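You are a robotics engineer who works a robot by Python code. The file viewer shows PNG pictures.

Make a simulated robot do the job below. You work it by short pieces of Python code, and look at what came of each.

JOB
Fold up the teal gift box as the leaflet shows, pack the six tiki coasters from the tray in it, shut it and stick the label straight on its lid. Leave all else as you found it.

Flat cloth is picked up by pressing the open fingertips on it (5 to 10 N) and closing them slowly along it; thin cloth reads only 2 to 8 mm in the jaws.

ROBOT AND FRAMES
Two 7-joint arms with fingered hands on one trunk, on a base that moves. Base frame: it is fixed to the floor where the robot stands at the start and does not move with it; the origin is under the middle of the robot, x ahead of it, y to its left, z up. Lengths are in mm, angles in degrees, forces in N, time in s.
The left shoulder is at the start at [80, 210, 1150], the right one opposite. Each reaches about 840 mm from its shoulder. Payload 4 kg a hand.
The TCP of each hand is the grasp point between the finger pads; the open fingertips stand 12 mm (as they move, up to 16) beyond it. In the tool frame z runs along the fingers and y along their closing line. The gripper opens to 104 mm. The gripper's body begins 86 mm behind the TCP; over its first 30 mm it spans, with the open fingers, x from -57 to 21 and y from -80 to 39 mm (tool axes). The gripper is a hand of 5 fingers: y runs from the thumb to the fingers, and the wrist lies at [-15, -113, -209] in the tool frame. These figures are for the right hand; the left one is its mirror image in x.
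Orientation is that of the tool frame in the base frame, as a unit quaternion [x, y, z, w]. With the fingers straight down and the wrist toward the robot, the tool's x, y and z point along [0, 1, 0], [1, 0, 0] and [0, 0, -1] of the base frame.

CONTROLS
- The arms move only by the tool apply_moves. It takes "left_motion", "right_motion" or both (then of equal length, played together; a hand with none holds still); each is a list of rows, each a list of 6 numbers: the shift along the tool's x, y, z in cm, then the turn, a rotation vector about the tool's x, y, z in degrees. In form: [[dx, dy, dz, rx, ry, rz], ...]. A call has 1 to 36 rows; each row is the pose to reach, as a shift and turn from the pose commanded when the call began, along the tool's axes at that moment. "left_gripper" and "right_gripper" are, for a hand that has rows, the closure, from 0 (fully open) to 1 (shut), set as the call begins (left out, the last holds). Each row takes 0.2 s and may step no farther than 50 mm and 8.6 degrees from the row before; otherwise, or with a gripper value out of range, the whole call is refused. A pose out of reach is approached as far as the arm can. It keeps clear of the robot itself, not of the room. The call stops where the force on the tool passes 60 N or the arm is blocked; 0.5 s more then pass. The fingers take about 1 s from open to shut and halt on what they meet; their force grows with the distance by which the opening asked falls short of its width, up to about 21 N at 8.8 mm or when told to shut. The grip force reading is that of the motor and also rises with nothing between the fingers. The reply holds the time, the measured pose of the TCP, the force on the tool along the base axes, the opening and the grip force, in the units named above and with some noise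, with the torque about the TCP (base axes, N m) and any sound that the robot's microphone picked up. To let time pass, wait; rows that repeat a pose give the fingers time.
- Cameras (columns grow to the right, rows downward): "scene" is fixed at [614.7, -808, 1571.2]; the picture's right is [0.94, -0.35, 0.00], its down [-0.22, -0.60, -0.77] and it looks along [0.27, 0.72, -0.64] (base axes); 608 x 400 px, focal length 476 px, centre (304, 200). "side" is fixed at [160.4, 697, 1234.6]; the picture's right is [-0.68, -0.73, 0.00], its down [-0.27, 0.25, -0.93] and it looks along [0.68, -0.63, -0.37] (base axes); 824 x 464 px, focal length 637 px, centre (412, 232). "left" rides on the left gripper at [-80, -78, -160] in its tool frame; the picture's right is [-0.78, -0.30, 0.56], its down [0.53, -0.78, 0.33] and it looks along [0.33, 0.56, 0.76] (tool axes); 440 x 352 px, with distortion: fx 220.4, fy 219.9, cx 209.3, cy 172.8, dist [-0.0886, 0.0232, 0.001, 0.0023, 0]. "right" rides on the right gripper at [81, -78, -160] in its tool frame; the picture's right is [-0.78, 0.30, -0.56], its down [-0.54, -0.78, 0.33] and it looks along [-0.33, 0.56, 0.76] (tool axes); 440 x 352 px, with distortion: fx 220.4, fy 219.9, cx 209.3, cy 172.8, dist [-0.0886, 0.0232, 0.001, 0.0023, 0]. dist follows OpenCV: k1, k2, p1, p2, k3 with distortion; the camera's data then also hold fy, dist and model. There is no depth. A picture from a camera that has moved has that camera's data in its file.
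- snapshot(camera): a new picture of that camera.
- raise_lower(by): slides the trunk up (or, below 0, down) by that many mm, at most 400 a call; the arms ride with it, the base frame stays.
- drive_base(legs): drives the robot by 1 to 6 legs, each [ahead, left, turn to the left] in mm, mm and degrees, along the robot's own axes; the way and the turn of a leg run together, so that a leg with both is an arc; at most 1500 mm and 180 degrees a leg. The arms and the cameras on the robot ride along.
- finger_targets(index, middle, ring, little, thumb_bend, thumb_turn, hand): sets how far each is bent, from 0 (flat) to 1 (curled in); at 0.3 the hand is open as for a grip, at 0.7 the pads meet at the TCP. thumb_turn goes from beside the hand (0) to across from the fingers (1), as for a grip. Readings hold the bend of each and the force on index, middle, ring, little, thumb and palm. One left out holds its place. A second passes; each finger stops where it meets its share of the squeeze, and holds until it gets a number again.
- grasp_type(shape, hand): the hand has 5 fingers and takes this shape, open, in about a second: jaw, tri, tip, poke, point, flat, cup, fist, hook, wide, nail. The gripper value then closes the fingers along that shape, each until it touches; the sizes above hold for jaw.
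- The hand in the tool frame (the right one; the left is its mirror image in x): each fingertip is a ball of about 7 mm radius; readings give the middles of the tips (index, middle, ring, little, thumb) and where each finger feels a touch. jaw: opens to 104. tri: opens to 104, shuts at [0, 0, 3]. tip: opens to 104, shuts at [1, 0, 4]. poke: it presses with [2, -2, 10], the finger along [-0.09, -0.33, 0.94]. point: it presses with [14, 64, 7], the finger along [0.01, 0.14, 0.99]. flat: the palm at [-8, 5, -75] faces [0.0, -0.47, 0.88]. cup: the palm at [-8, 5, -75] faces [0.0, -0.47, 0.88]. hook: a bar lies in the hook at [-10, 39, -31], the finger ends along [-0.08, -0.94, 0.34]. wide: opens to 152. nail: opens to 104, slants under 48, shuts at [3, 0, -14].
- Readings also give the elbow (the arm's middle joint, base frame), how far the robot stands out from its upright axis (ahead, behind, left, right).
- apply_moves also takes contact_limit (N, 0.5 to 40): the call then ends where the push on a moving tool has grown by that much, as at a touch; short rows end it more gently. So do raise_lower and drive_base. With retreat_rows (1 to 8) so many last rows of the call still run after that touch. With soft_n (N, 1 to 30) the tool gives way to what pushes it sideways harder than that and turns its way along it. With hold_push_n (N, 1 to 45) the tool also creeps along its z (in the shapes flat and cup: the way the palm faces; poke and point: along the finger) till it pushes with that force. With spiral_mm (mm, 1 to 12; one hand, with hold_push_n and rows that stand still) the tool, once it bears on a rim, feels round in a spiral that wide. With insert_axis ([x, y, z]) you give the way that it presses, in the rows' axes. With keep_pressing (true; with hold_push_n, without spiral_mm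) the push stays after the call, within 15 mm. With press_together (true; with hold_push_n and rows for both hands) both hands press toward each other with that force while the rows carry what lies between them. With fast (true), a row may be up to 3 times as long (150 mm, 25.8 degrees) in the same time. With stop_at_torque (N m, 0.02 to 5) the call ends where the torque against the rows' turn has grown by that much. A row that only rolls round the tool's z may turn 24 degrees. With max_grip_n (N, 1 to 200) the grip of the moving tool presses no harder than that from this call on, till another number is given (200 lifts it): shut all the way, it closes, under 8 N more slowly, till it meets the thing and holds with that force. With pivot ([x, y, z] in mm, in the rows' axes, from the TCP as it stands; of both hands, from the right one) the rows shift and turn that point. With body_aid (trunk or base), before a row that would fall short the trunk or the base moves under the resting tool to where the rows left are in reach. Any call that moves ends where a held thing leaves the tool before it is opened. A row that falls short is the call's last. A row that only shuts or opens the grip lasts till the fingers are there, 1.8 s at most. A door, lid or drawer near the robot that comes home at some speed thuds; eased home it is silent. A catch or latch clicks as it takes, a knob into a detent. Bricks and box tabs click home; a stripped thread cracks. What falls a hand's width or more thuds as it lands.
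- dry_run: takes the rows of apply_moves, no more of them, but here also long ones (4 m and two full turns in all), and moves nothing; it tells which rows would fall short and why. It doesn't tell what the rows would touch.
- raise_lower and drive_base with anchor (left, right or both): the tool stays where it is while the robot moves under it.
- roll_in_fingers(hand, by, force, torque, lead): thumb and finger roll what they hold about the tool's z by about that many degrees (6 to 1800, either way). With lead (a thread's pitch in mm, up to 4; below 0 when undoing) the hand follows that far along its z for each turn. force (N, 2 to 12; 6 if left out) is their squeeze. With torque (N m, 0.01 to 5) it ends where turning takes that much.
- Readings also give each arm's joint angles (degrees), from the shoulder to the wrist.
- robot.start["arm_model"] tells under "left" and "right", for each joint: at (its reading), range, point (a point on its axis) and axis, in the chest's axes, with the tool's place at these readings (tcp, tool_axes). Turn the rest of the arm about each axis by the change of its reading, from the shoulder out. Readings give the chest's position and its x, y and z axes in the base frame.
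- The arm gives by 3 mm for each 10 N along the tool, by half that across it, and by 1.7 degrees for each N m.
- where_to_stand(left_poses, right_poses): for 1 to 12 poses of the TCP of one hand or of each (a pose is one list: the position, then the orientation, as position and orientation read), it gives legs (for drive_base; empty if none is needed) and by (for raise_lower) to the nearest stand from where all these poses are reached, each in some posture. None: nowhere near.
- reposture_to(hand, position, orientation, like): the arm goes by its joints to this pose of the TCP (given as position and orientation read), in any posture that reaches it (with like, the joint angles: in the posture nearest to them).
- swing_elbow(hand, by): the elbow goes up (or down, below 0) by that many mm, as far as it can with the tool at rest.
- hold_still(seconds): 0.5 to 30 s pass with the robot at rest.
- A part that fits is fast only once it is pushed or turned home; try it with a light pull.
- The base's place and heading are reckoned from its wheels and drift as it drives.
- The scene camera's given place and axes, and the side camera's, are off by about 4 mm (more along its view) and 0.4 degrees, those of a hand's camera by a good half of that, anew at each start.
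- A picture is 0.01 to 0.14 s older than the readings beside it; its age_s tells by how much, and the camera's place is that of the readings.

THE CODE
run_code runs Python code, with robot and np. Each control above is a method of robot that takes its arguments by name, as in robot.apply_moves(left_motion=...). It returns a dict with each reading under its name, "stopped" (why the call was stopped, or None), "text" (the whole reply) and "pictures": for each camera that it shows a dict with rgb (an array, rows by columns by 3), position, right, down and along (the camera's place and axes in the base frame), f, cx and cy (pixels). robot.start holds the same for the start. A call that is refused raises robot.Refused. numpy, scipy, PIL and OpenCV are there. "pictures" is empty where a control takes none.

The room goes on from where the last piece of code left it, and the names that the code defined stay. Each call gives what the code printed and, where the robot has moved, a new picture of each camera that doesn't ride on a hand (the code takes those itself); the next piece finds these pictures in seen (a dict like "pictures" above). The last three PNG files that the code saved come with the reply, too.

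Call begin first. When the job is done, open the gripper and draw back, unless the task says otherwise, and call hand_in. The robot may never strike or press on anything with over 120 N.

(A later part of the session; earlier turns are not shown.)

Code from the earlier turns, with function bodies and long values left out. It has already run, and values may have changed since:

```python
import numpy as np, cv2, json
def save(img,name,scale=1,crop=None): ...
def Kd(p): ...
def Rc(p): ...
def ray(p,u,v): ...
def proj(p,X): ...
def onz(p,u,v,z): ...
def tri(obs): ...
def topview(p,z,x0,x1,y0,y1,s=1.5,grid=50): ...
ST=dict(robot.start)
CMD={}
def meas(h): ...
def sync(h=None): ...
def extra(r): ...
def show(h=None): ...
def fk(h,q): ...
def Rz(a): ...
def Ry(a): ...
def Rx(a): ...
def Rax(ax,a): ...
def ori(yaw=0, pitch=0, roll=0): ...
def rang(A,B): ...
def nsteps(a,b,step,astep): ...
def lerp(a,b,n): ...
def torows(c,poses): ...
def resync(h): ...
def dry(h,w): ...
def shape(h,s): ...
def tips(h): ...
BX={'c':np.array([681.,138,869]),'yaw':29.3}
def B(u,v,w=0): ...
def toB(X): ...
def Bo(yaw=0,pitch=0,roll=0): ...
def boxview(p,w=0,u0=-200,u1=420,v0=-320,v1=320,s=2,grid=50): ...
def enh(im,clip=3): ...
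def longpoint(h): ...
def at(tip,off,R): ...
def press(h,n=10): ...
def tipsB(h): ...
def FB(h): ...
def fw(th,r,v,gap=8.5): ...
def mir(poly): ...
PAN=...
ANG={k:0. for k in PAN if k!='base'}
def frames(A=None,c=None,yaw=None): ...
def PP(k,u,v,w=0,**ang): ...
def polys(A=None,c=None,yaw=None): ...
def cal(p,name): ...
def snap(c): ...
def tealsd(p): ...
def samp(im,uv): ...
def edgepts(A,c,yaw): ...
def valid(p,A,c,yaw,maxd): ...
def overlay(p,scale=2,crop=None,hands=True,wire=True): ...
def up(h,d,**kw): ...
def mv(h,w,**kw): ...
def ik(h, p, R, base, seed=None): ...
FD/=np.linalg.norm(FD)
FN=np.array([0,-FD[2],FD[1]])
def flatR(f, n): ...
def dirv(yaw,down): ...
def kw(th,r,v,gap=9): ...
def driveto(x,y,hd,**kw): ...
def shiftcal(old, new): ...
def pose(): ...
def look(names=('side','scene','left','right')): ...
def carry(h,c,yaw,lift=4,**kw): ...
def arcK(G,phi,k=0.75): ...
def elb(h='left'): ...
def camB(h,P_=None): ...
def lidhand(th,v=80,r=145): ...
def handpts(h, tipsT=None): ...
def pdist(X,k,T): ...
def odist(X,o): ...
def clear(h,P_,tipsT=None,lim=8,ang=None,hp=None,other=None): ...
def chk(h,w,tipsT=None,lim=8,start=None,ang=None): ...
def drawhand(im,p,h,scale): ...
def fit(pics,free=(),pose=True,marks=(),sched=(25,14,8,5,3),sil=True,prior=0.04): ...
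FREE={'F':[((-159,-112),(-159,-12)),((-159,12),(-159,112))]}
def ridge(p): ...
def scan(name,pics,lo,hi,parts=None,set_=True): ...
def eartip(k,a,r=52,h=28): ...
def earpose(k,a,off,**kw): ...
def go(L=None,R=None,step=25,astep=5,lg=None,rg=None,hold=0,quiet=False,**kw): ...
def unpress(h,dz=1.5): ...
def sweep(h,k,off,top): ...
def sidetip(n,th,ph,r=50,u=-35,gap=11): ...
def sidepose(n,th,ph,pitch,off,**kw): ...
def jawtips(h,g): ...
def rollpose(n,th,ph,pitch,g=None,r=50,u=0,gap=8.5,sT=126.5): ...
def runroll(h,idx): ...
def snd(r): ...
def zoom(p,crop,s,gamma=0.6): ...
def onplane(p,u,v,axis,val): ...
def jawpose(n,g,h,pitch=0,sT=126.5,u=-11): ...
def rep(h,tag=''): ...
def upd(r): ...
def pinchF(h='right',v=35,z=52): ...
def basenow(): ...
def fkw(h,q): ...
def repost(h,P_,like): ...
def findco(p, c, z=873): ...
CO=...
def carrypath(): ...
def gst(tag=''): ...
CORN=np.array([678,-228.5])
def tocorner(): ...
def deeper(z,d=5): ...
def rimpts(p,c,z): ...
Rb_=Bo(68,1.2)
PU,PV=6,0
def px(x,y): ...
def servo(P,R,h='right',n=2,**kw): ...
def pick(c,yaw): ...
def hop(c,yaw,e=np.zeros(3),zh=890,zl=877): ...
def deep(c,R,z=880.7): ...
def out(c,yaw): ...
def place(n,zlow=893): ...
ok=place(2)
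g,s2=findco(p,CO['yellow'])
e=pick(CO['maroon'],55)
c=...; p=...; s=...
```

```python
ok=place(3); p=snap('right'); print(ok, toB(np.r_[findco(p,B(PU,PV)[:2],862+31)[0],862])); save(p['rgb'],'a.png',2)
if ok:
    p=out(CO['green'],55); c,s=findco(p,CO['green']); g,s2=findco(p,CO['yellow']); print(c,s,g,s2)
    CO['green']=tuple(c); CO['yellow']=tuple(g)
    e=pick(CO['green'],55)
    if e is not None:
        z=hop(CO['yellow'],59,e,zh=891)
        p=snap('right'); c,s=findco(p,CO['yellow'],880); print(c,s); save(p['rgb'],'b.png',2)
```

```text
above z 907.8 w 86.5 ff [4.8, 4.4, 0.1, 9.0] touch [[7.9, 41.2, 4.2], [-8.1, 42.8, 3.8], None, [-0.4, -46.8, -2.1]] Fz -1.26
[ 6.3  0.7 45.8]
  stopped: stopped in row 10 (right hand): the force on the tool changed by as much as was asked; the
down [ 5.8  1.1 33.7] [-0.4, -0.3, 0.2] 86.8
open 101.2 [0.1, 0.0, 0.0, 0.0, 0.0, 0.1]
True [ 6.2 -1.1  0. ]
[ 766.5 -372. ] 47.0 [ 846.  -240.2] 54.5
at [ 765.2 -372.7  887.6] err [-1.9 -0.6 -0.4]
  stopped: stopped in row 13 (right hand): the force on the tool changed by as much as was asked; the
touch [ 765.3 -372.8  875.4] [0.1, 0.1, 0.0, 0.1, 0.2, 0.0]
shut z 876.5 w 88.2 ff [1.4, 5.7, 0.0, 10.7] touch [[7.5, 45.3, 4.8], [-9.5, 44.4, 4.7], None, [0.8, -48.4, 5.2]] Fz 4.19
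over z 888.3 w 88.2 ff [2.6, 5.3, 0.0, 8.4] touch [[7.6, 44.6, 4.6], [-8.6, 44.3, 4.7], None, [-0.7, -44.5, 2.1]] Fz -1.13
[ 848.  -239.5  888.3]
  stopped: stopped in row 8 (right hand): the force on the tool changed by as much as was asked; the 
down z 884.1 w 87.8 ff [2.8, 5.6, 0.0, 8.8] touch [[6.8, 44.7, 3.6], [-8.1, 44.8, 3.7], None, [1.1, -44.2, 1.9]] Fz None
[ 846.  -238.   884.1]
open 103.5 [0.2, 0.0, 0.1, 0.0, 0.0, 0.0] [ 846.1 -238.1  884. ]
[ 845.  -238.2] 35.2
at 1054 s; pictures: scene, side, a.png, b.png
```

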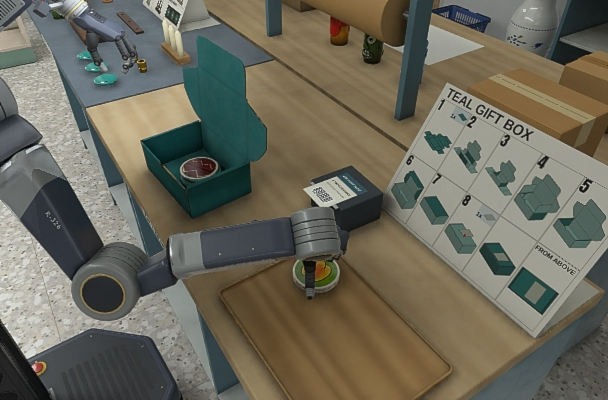

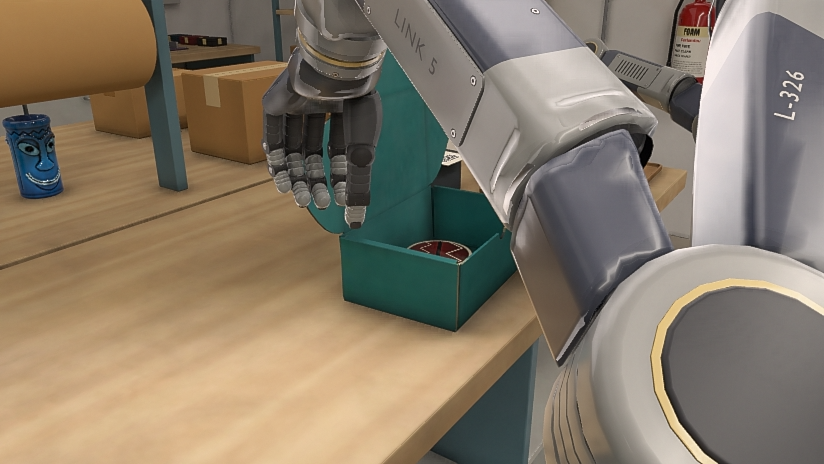

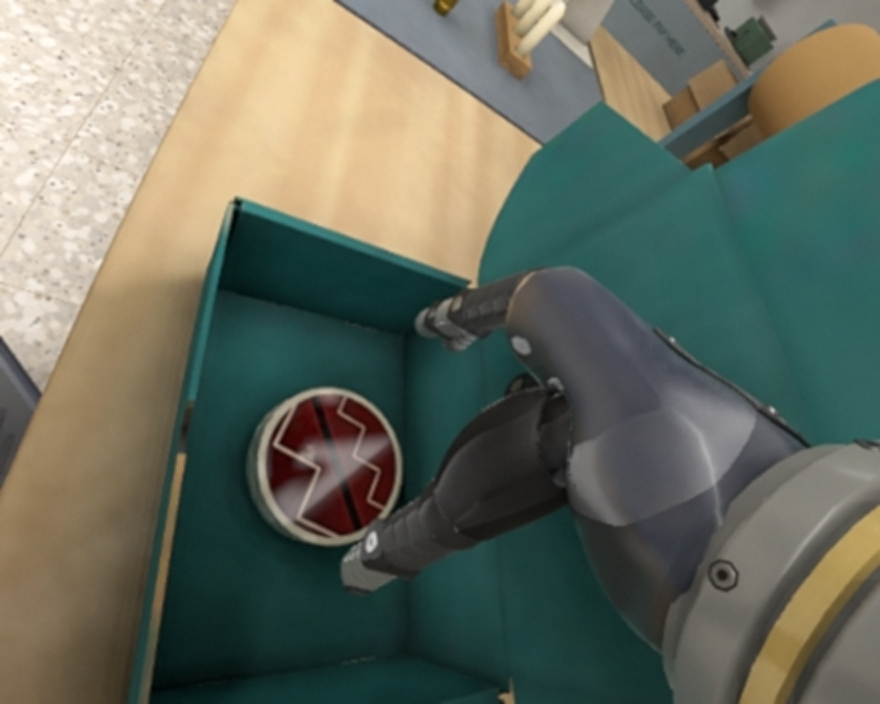

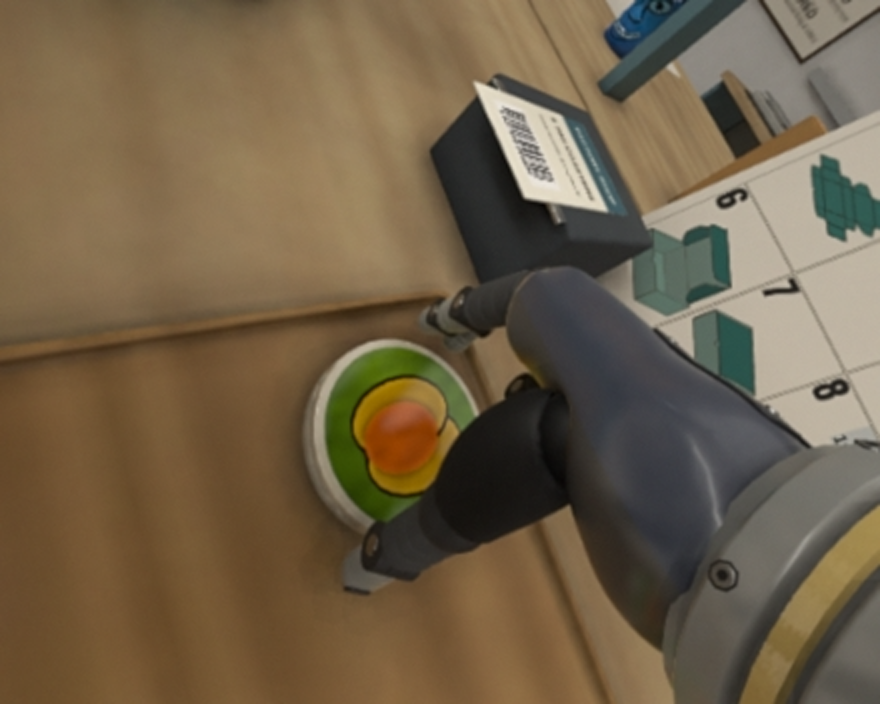

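```python
deep(c,ori(59,1.2),880.0)
mv('right',([750,-190,893],Rb_),step=12,astep=4,hold=2); gst('moved'); print(ST['right_fingertips'])
t=ST['right_touch']
if ST['right_gripper_width']>76 and max(t[i][2] for i in (0,1,4) if t[i])<5.2:
    ok=place(4); p=snap('right'); print(ok, toB(np.r_[findco(p,B(PU,PV)[:2],862+39)[0],862])); save(p['rgb'],'a.png',2)
```

```text
deep [ 846.  -239.8  879.5] [0.1, 0.0, 0.0, 0.0, 0.0, 0.0]
shut z 879.3 w 82.5 ff [5.1, 4.7, 0.1, 10.5] touch [[7.7, 44.2, 2.2], [-7.8, 45.4, 3.6], None, [0.4, -43.7, 0.7]] Fz -0.21
[[8.8, 48.8, 3.7], [-8.9, 50.0, 4.2], [-24.9, -4.8, -64.8], [-37.3, -5.9, -70.7], [0.1, -49.9, 3.6]]
lift z 894.0 w 82.5 ff [5.3, 4.9, 0.0, 10.1] touch [[8.0, 43.6, 2.0], [-6.9, 44.6, 4.6], None, [0.5, -44.7, 1.6]] Fz -1.07
moved z 892.4 w 82.5 ff [5.1, 4.7, 0.0, 9.8] touch [[7.7, 44.6, 1.9], [-7.3, 45.6, 4.4], None, [0.3, -44.4, 1.0]] Fz -0.91
[[8.8, 48.8, 3.7], [-8.9, 50.0, 4.2], [-24.9, -3.2, -64.8], [-37.3, -5.9, -70.7], [0.1, -49.9, 3.6]]
above z 914.9 w 83.1 ff [5.3, 4.9, 0.1, 10.1] touch [[7.0, 44.3, 2.0], [-7.9, 44.8, 3.9], None, [0.5, -43.8, 0.6]] Fz -1.37
[ 5.1 -0.8 52.9]
  stopped: stopped in row 11 (right hand): the force on the tool changed by as much as was asked; the
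down [ 4.9 -1.4 40.1] [0.3, -1.2, 0.9] 83.0
open 103.8 [0.0, 0.1, 0.0, 0.0, 0.0, 0.1]
True [ 5.7 -1.   0. ]
at 1080 s; pictures: scene, side, a.png
```

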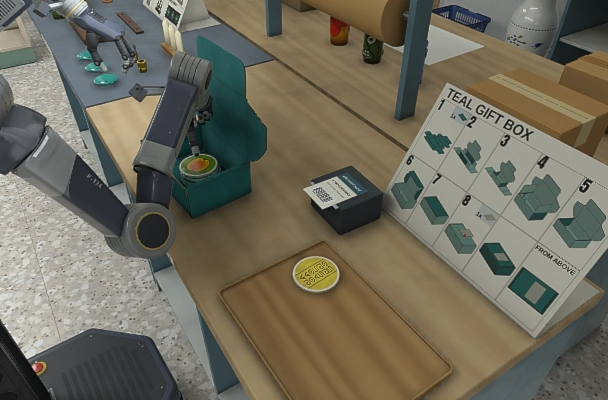

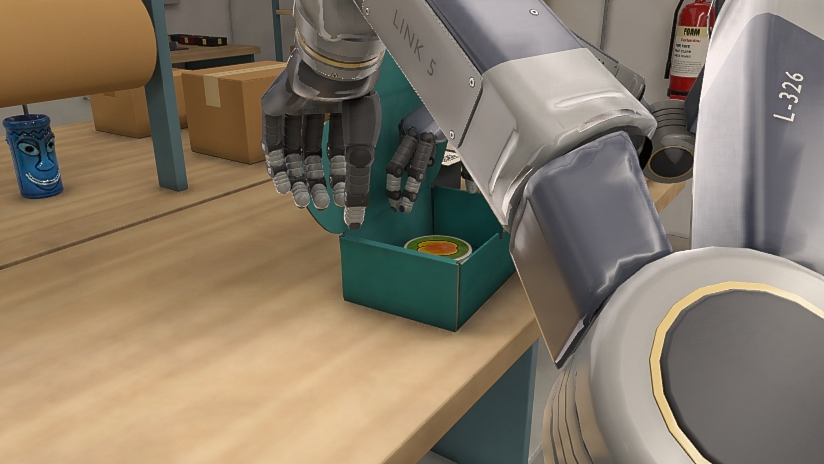

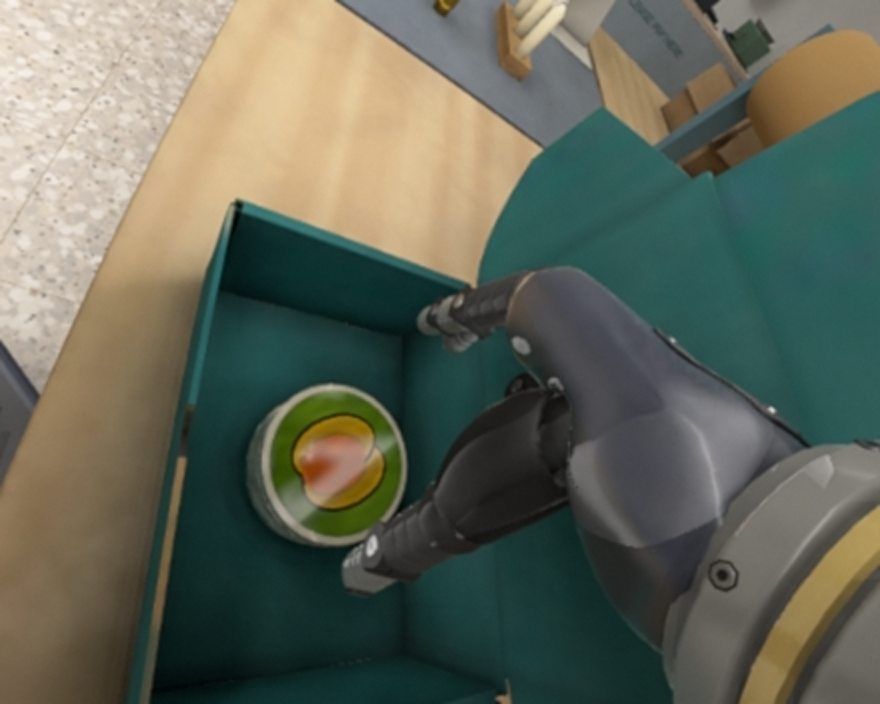

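```python
p=out((760,-235),60); c,s=findco(p,CO['yellow']); print(c,s)
im=topview(p,871,620,920,-330,-130,3,20); cv2.circle(im,(int((-130-CORN[1])*3),int((920-CORN[0])*3)),135,(0,0,255),1); save(im,'a.png')
```

```text
[ 846.5 -239.8] 22.3
at 1084 s; pictures: scene, side, a.png
```

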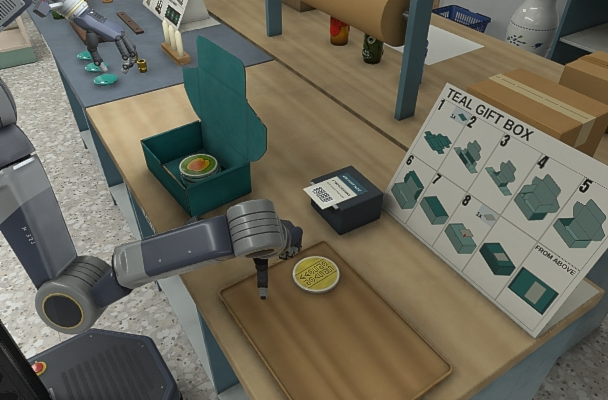

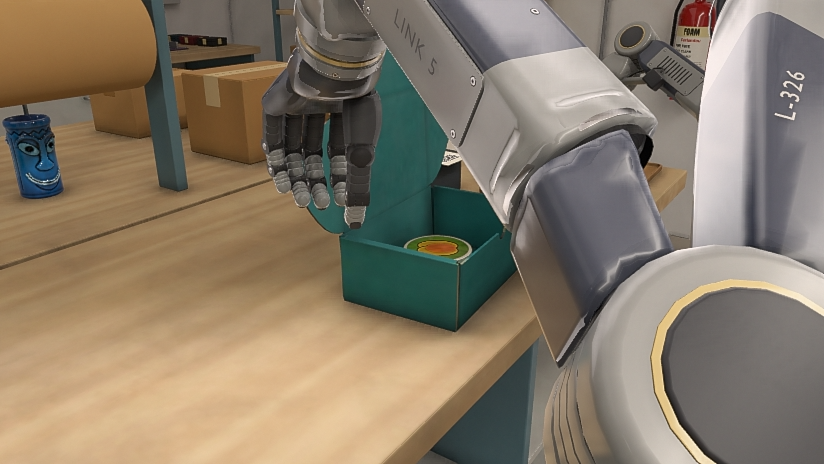

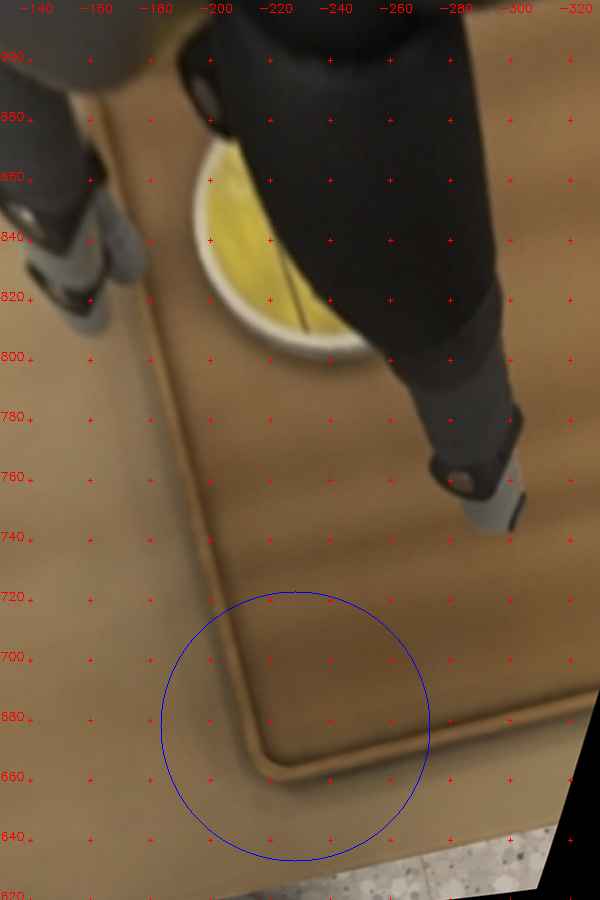

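```python
mv('right',([846.5,-239.5,912],ori(60,1.2)),step=20,hold=2)
p=snap('right'); c,s=findco(p,(846.5,-239.5)); print(c,s); CO['yellow']=tuple(c)
e=pick(CO['yellow'],60)
if e is not None:
    z=hop(CORN,61,zh=891,zl=874)
    p=snap('right'); c,s=findco(p,CORN,879.5); print(c,s); save(p['rgb'],'b.png',2)
```

```text
[ 847. -239.] 50.7
at [ 846.4 -239.   891.4] err [ 0.6 -0.4  3.4]
  stopped: stopped in row 15 (right hand): the force on the tool changed by as much as was asked; the
touch [ 845.7 -238.5  875.1] [0.0, 0.0, 0.0, 0.0, 0.0, 0.0]
shut z 875.5 w 83.2 ff [4.3, 5.1, 0.0, 11.4] touch [[8.1, 42.9, 4.2], [-9.2, 44.9, 6.0], None, [0.9, -46.8, 4.4]] Fz 4.12
over z 891.8 w 83.2 ff [4.9, 4.6, 0.1, 9.3] touch [[7.7, 42.4, 4.3], [-8.2, 43.1, 3.7], None, [0.0, -44.7, 2.4]] Fz -0.79
[ 676.  -228.7  891.8]
  stopped: stopped in row 9 (right hand): the force on the tool changed by as much as was asked; the 
down z 882.5 w 83.0 ff [5.1, 5.1, 0.0, 9.8] touch [[8.1, 43.0, 4.0], [-7.9, 44.3, 4.0], None, [-1.0, -44.5, 1.6]] Fz None
[ 679.4 -229.3  882.5]
open 102.2 [0.0, 0.0, 0.1, 0.0, 0.1, 0.0] [ 679.3 -229.3  882.6]
[ 679.5 -231. ] 32.3
at 1104 s; pictures: scene, side, b.png
```

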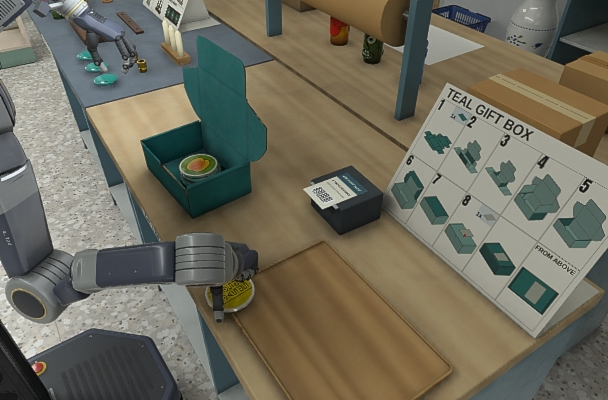

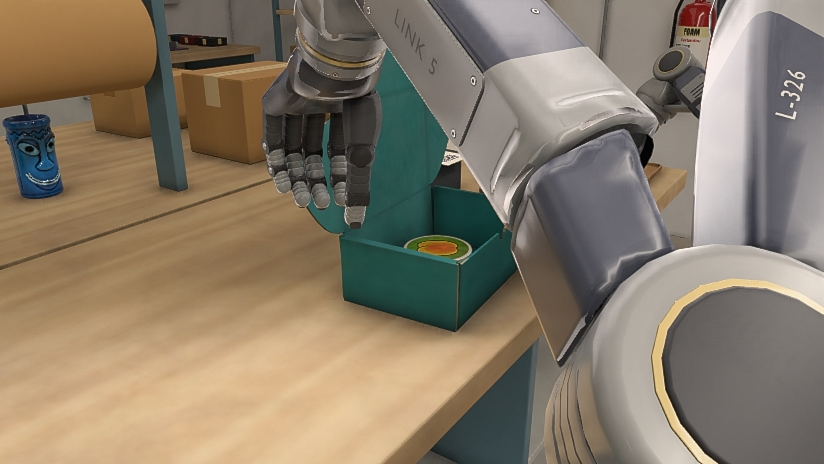

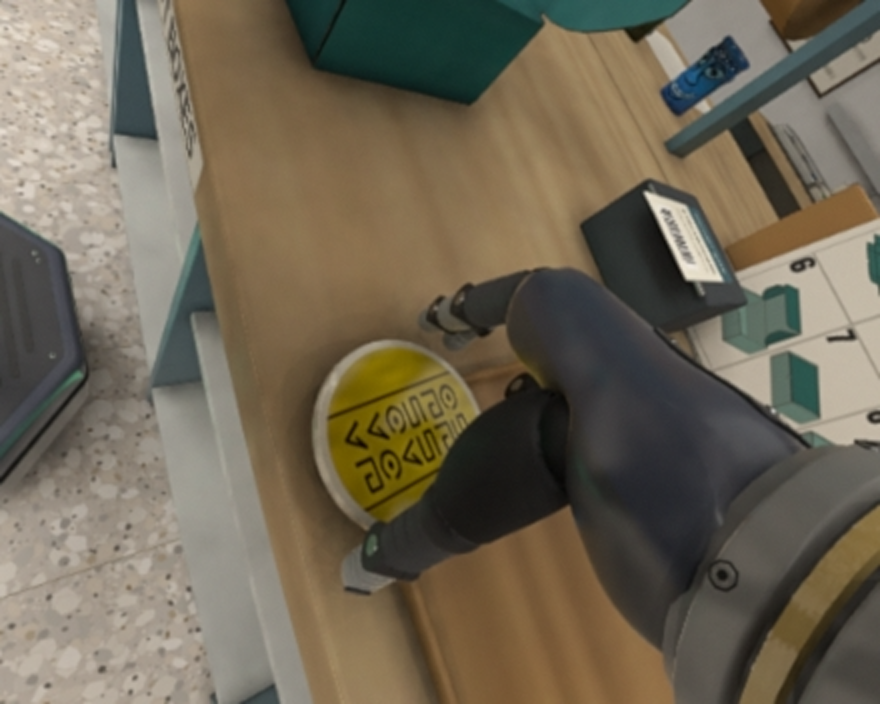

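```python
deep(c,ori(61,1.2),878.7)
mv('right',([715,-150,893],Rb_),step=12,astep=4,hold=2); gst('moved'); print(ST['right_fingertips'])
t=ST['right_touch']
if ST['right_gripper_width']>76 and max(t[i][2] for i in (0,1,4) if t[i])<5.2:
    ok=place(5); p=snap('right'); print(ok, toB(np.r_[findco(p,B(PU,PV)[:2],862+46)[0],862])); save(p['rgb'],'a.png',2)
```

```text
deep [ 680.  -231.5  878.6] [0.0, 0.1, 0.0, 0.0, 0.1, 0.0]
shut z 878.5 w 82.7 ff [4.6, 4.9, 0.1, 9.6] touch [[8.0, 44.2, 1.2], [-8.3, 47.1, 3.7], None, [-0.3, -43.3, 2.0]] Fz 0.3
[[9.4, 49.5, 5.1], [-8.2, 51.0, 3.9], [-25.3, -5.6, -65.1], [-36.8, -5.5, -69.7], [-0.3, -47.7, 2.5]]
lift z 892.5 w 82.7 ff [4.7, 5.1, 0.1, 9.7] touch [[9.1, 44.9, 1.7], [-8.6, 46.1, 4.6], None, [-0.7, -42.5, 1.7]] Fz -0.51
moved z 892.2 w 82.7 ff [4.7, 5.0, 0.1, 9.7] touch [[8.6, 44.3, 2.5], [-8.6, 45.4, 4.2], None, [-0.8, -42.4, 2.1]] Fz -0.88
[[9.4, 49.5, 5.1], [-8.2, 51.0, 3.9], [-25.3, -5.6, -65.1], [-36.8, -5.5, -69.7], [-0.3, -47.7, 2.5]]
above z 921.1 w 83.2 ff [4.5, 4.5, 0.1, 9.1] touch [[8.2, 45.7, 1.8], [-8.6, 44.8, 4.1], None, [-0.4, -43.3, 2.2]] Fz -1.22
[ 6.1 -1.3 59.1]
  stopped: stopped in row 12 (right hand): the force on the tool changed by as much as was asked; the
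down [ 6.5 -0.4 46.8] [0.8, -1.5, -0.6] 82.9
open 102.9 [0.1, 0.0, 0.1, 0.0, 0.0, 0.0]
True [10.3  1.8  0. ]
at 1129 s; pictures: scene, side, a.png
```

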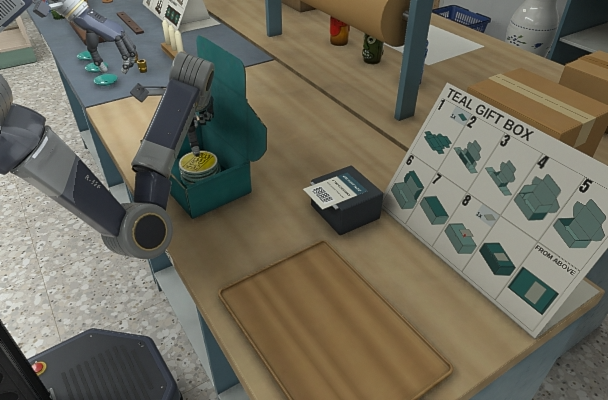

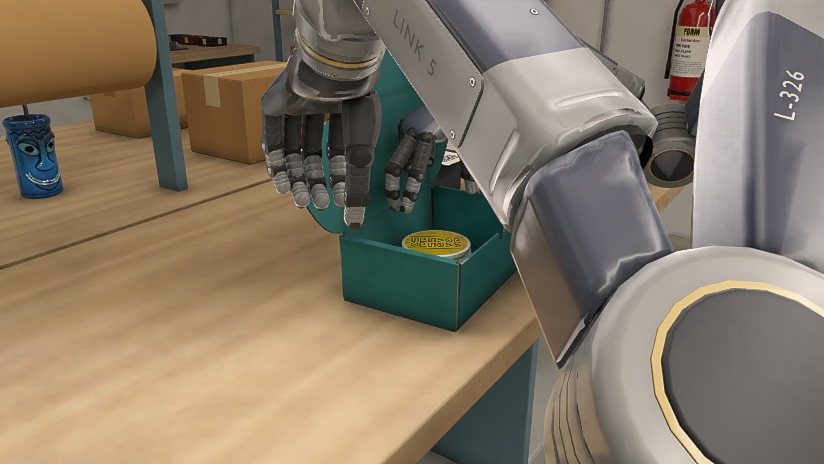

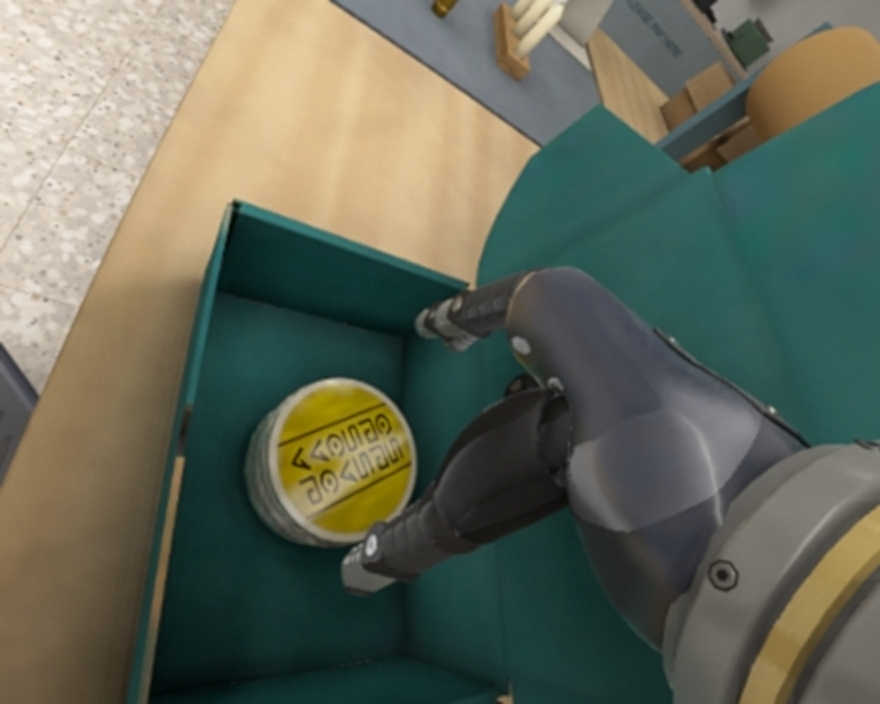

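```python
print(PAN); print(FREE['fL'],FREE['T'])
w=[(B(-20,-120,150),Bo(50,1)),(B(-90,-220,190),Bo(30,25))]
chk('right',w); mv('right',w,step=25,max_grip_n=200,hold=2)
pics=look(); fit(pics,['K','lid','F'],sched=(8,5,3))
for k in('fL','fR','T'): scan(k,pics,-20,20)
save(pics[3]['rgb'],'a.png',2);save(pics[2]['rgb'],'b.png',2)
```

```text
{'base': (None, None, None, [(-76.5, -117.0), (-76.5, 117.0), (76.5, 117.0), (76.5, -117.0)]), 'F': ('base', (-76.5, 0), (-1, 0), [(-76.5, -114.5), (-159, -114.5), (-159, -10), (-149, -5), (-149, 5), (-159, 10), (-159, 114.5), (-76.5, 114.5)]), 'K': ('base', (76.5, 0), (1, 0), [(76.5, -114.5), (160.5, -114.5), (160.5, 114.5), (76.5, 114.5)]), 'lid': ('K', (160.5, 0), (1, 0), [(160.5, -108), (309, -108), (309, 108), (160.5, 108)]), 'T': ('lid', (309, 0), (1, 0), [(309, -101.5), (368, -101.5), (380, -96), (385, -84), (385, 84), (380, 96), (368, 101.5), (309, 101.5)]), 'eFL': ('F', (0, 114.5), (0, 1), [(-80, 114.5), (-80, 186.5), (-141, 186.5), (-153, 163), (-156, 114.5)]), 'eKL': ('K', (0, 114.5), (0, 1), [(80, 114.5), (80, 186.5), (142, 186.5), (154, 163), (157, 114.5)]), 'fL': ('lid', (0, 108), (0, 1), [(162, 108), (168, 128), (186, 152), (205, 168), (228, 181), (278, 181), (302, 108)]), 'SL': ('base', (0, 117), (0, 1), [(-77, 117), (-77, 201.5), (77, 201.5), (77, 117)]), 'PL': ('SL', (0, 201.5), (0, 1), [(-73, 201.5), (-73, 208), (73, 208), (73, 201.5)]), 'IL': ('PL', (0, 208), (0, 1), [(-73, 208), (-71, 290), (71, 290), (73, 208)]), 'eFR': ('F', (0, -114.5), (0, -1), [(-80, -114.5), (-80, -186.5), (-141, -186.5), (-153, -163), (-156, -114.5)]), 'eKR': ('K', (0, -114.5), (0, -1), [(80, -114.5), (80, -186.5), (142, -186.5), (154, -163), (157, -114.5)]), 'fR': ('lid', (0, -108), (0, -1), [(162, -108), (168, -128), (186, -152), (205, -168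), (228, -181), (278, -181), (302, -108)]), 'SR': ('base', (0, -117), (0, -1), [(-77, -117), (-77, -201.5), (77, -201.5), (77, -117)]), 'PR': ('SR', (0, -201.5), (0, -1), [(-73, -201.5), (-73, -208), (73, -208), (73, -201.5)]), 'IR': ('PR', (0, -208), (0, -1), [(-73, -208), (-71, -290), (71, -290), (73, -208)])}
[((162, 108), (168, 128)), ((168, 128), (186, 152)), ((186, 152), (205, 168)), ((205, 168), (228, 181)), ((228, 181), (278, 181)), ((278, 181), (302, 108))] [((312, -101.5), (368, -101.5)), ((385, -84), (385, 84)), ((312, 101.5), (368, 101.5))]
fit c [691.6 148.3 862. ] yaw 17.9 {'K': 86, 'lid': 0, 'F': 87} n [130, 129, 155, 184] rms 1.13
fL best 14.0 [('side', 19, 0.3), ('scene', 11, 0.2), ('left', -20, 0.4), ('right', 13, 0.6)]
fR best 20.0 [('side', 9, 1.3), ('scene', 20, 0.3), ('left', 20, 0.0), ('right', -20, 0.3)]
T best -12.0 [('side', 0, 0.2), ('scene', -14, 0.4), ('left', -12, 0.1), ('right', -20, 0.2)]
at 1133 s; pictures: scene, side, a.png, b.png
```

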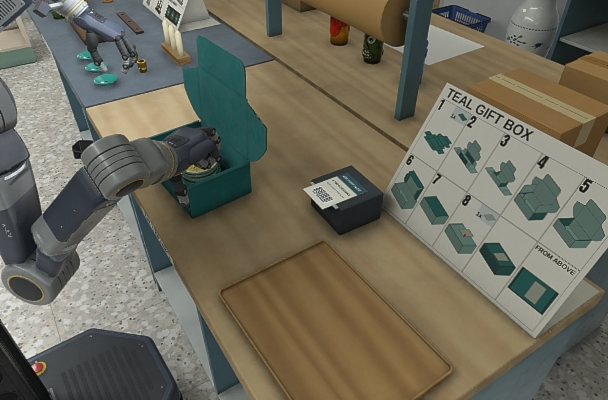

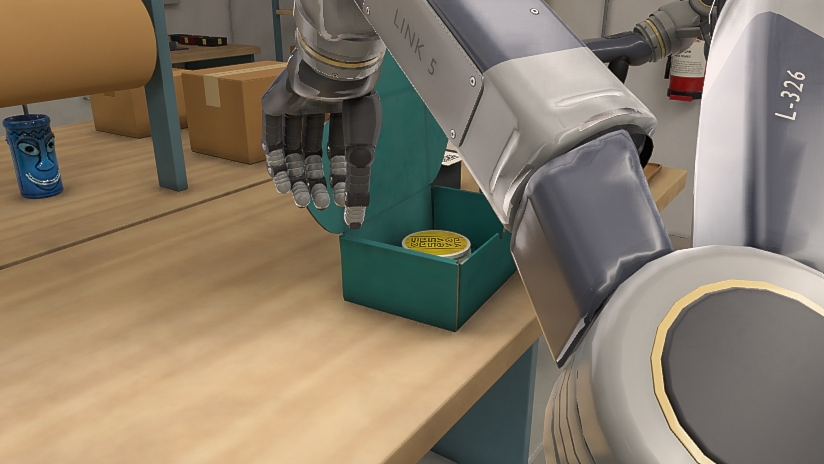

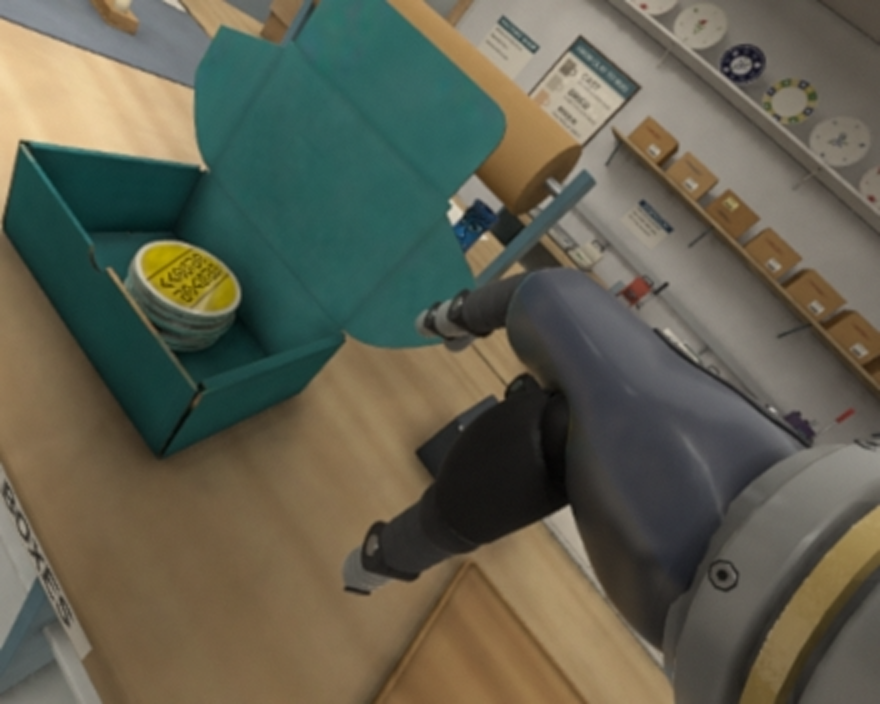

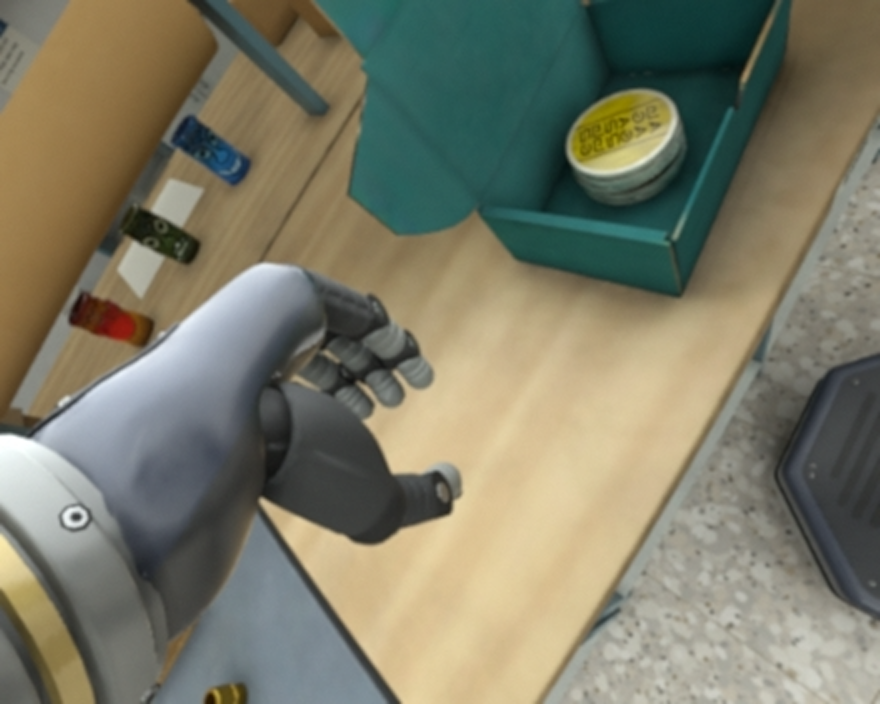

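```python
ANG.update(fL=0,fR=0,T=0)
fit(pics,['K','lid','F','fL','fR','T'],sched=(8,5,3))
print(FD,FN)
save(overlay(pics[3],2),'a.png');save(overlay(pics[2],2),'b.png');save(overlay(pics[1],4,crop=(120,20,300,230)),'c.png')
```

```text
fit c [691.4 148.6 862. ] yaw 17.6 {'K': 85, 'lid': 1, 'F': 87, 'fL': 6, 'fR': 3, 'T': 1} n [131, 126, 155, 184] rms 1.03
[0.  0.9 0.5] [ 0.  -0.5  0.9]
at 1133 s; pictures: a.png, b.png, c.png
```

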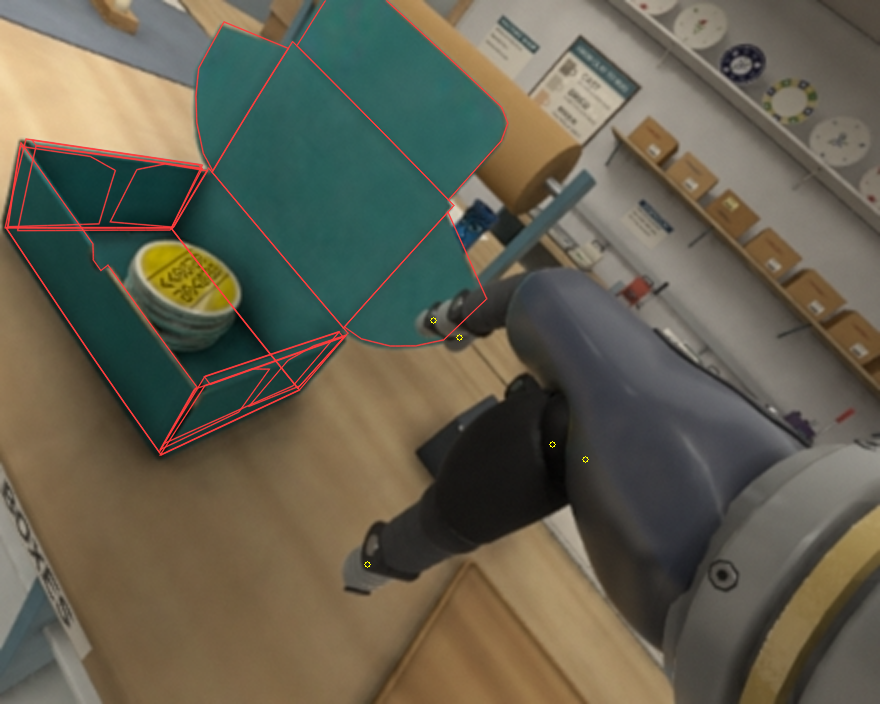

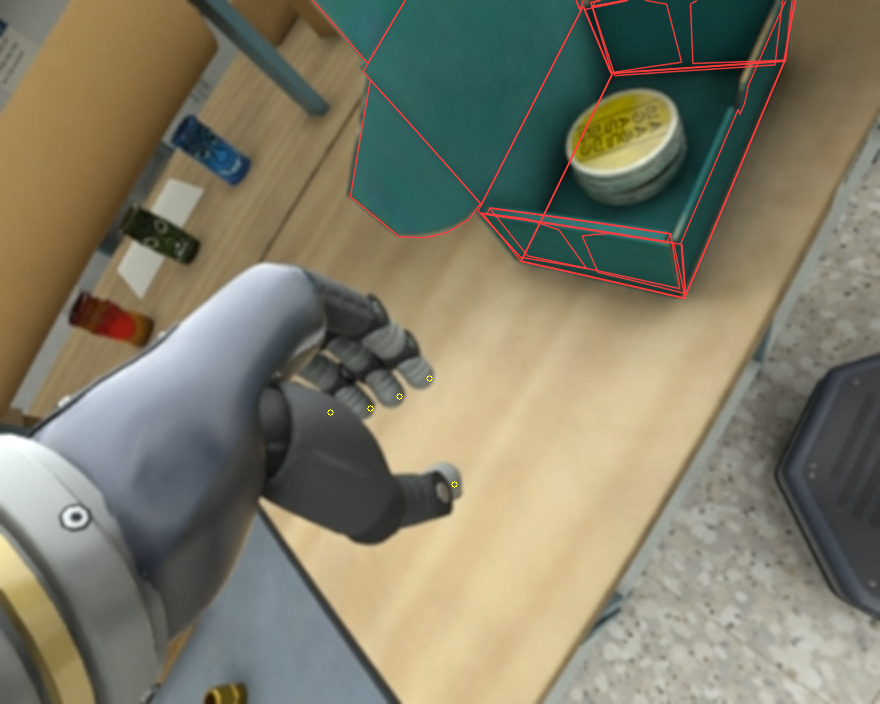

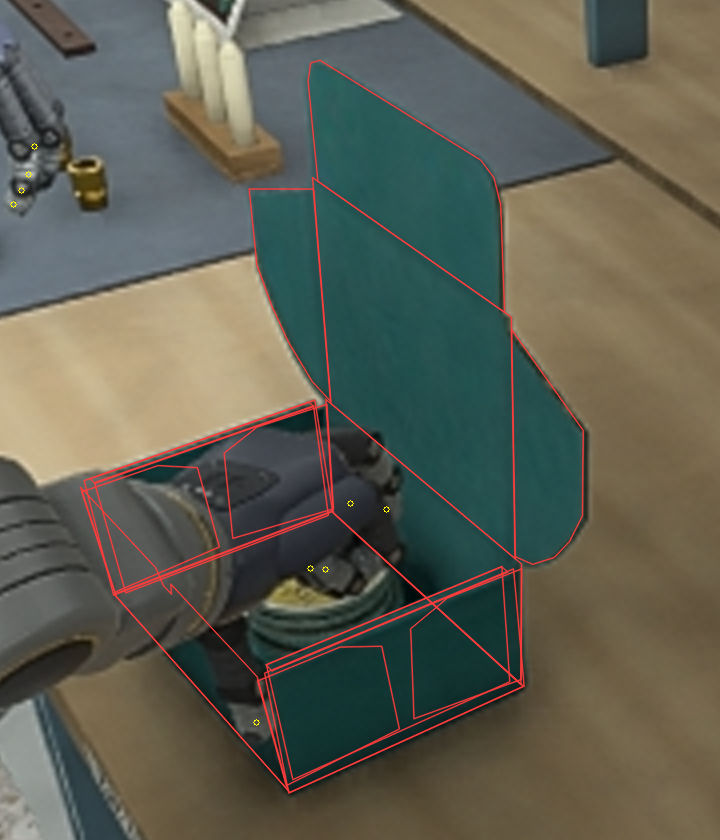

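```python
shape('right','jaw'); offR=longpoint('right')
def flaptip(k,a,r=50,h=62,lid=None):
    sv=1 if k[1]=='L' else -1; A={k:a}
    if lid is not None: A['lid']=lid
    return PP(k,160.5+h,sv*(108+r),-3-np.interp(a,[0,90,130],[9,11,14]),**A)
def flappose(k,a,off,pitch=-5,**kw):
    sv=1 if k[1]=='L' else -1
    yaw=np.interp(a,[0,60,90,130],[82,55,42,36])
    return at(flaptip(k,a,**kw),off,Bo(-sv*yaw,pitch))
p0=flappose('fR',-8,offR); pre=(p0[0]+Rz(BX['yaw'])@np.array([0,-70,25]),p0[1])
chk('right',[pre,p0])
for a in (0,30,60,90,110,135):
    P_=flappose('fR',a,offR); print(a,toB(flaptip('fR',a)),clear('right',P_,ang={'fR':a},lim=15))
print(dry('right',[pre,p0]+[flappose('fR',a,offR) for a in (30,60,90,110,135)]).split('\n')[0])
Rg=Bo(-6,0)
chk('left',[(B(-77,48,135),Rg),(B(-77,48,52),Rg)],tipsT=jawtips('left',0.55))
print(clear('right',flappose('fR',135,offR),ang={'fR':135},lim=60,other=(B(-77,48,52),Rg)))
```

```text
right [0.14, 0.97, 0.94, 0.83, 1.0, 0.85] [[10.2, 80.6, -7.5], [-9.7, -11.8, -52.4], [-22.9, -20.1, -51.9], [-30.7, -15.7, -28.7], [18.8, 35.7, -34.5]]
  seg 1 {'fR': (5, 'index1')}
0 [  99.3 -158.   143.7] {'fR': (-5, 'index2')}
30 [  73.4 -157.1  145.6] {'fR': (2, 'index3')}
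60 [  51.2 -143.7  147.1] {'fR': (2, 'index3')}
90 [  38.4 -121.   148. ] {'fR': (2, 'index3')}
110 [  36.5 -104.5  148.2] {'fR': (3, 'index3')}
135 [ 41.7 -84.  147.8] {'fR': (5, 'index3')}
every row is in reach
{'lid': (37, 'index3'), 'fR': (5, 'index3'), 'PR': (58, 'index3'), 'IR': (59, 'index3')}
at 1138 s; pictures: scene, side
```

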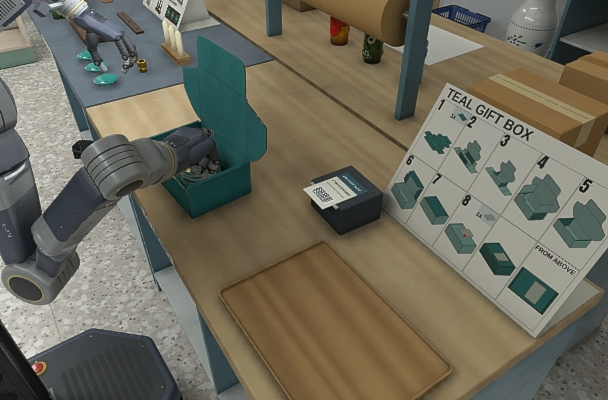

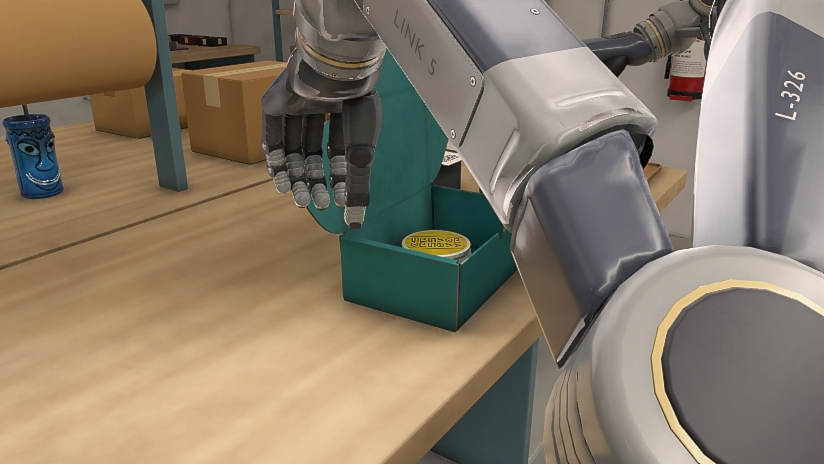

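```python
upd(robot.finger_targets(index=0,hand='right')); r=upd(robot.hold_still(seconds=2)); print(r['right_bend'],r['right_fingertips'],r['right_finger forces'])
offR=np.array(r['right_fingertips'][0])
save(snap('right')['rgb'],'a.png',2)
print(dry('left',[(B(-77,48,135),Rg),(B(-77,48,52),Rg)])); show('left'); print(elb())
```

```text
[0.0, 1.0, 1.0, 0.91, 1.0, 0.85] [[12.3, 97.3, -24.6], [-10.0, -7.2, -57.8], [-23.9, -8.8, -62.4], [-30.7, -18.7, -50.1], [18.8, 35.7, -34.5]] [0.1, 0.1, 0.0, 0.0, 0.1, 0.1]
every row is in reach
left fingertips at the last pose, as now bent (base frame): [[628.0, 172.0, 909.0], [625.0, 189.0, 910.0], [622.0, 205.0, 913.0], [622.0, 220.0, 925.0], [577.0, 168.0, 910.0]]
left p [ 557.2  402.5 1060.1] F [0.4, 0.2, -0.2] T [-0.01, -0.02, 0.0] w 36.7 ff [0.0, 0.1, 0.0, 0.0, 0.1, 0.0] q [83.9, 58.5, -67.8, 121.4, 76.0, -86.4, -7.5]
(array([-345.,  493.,  237.]), 236)
at 1142 s; pictures: scene, side, a.png
```

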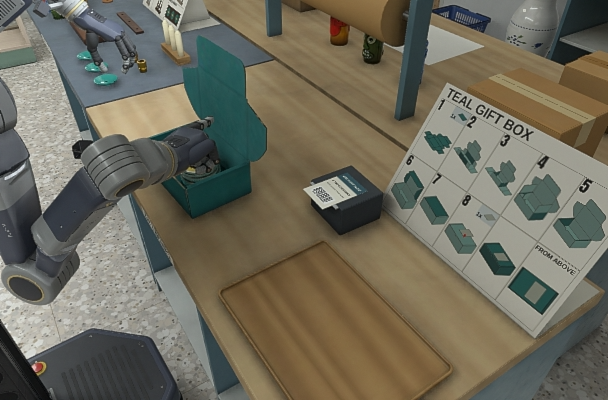

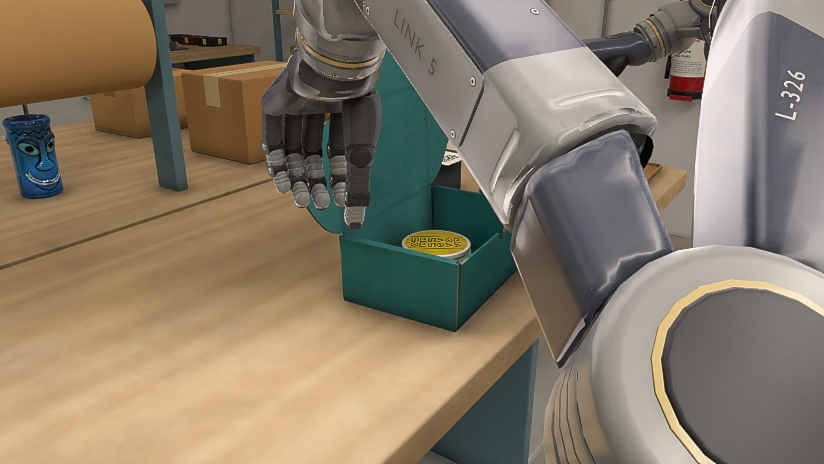

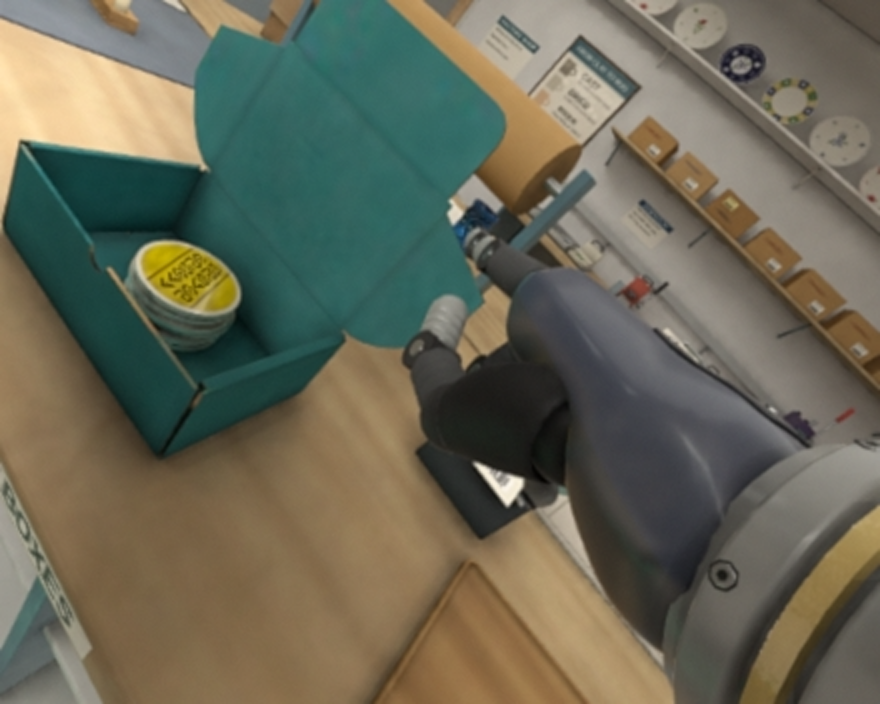

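```python
def pinchF(h='right',v=35,z=52):
    Rg=Bo(6 if h=='right' else -6,0)
    mv(h,(B(-78,v,132),Rg),**{h[0]+'g':0.55},hold=2); print(ST[h+'_joint angles'],elb(h))
    mv(h,(B(-78,v,z),Rg),step=12,contact_limit=4)
    mv(h,CMD[h],hold=6,**{h[0]+'g':1.0}); show(h)
pinchF('left',46); press('left',10)
p0=flappose('fR',-10,offR); pre=(p0[0]+Rz(BX['yaw'])@np.array([0,-70,25]),p0[1])
chk('right',[pre,p0]); print(dry('right',[pre,p0]+[flappose('fR',a,offR) for a in (30,60,90,110,135)]).split('\n')[0])
mv('right',pre,step=25,hold=2)
pics=look(); fit(pics,['K','lid','F','fL','fR','T'],sched=(8,5,3))
save(overlay(pics[3],2),'a.png');save(overlay(pics[2],2),'b.png')
```

```text
[23.4, 47.4, -83.8, 124.1, 15.8, -108.0, 69.9] (array([-167.,  340.,  196.]), 426)
left p [599.9 170.8 913.5] F [1.0, -1.7, -0.3] T [-0.01, -0.03, -0.09] w 0.0 ff [12.9, 3.8, 3.5, 0.1, 18.3, 0.1] q [35.0, 40.8, -102.2, 118.0, 5.0, -93.4, 72.2]
left p [601.  172.8 912.6] F [-1.0, 3.5, 9.5] T [0.02, -0.04, 0.05] w 0.0 ff [16.9, 3.4, 3.1, 0.1, 23.8, 0.1] q [35.3, 40.6, -102.4, 117.7, 4.5, -93.3, 72.5]
every row is in reach
fit c [692.9 147.4 862. ] yaw 17.4 {'K': 87, 'lid': 0, 'F': 86, 'fL': 4, 'fR': 2, 'T': -1} n [93, 77, 41, 71] rms 1.01
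at 1157 s; pictures: scene, side, a.png, b.png
```

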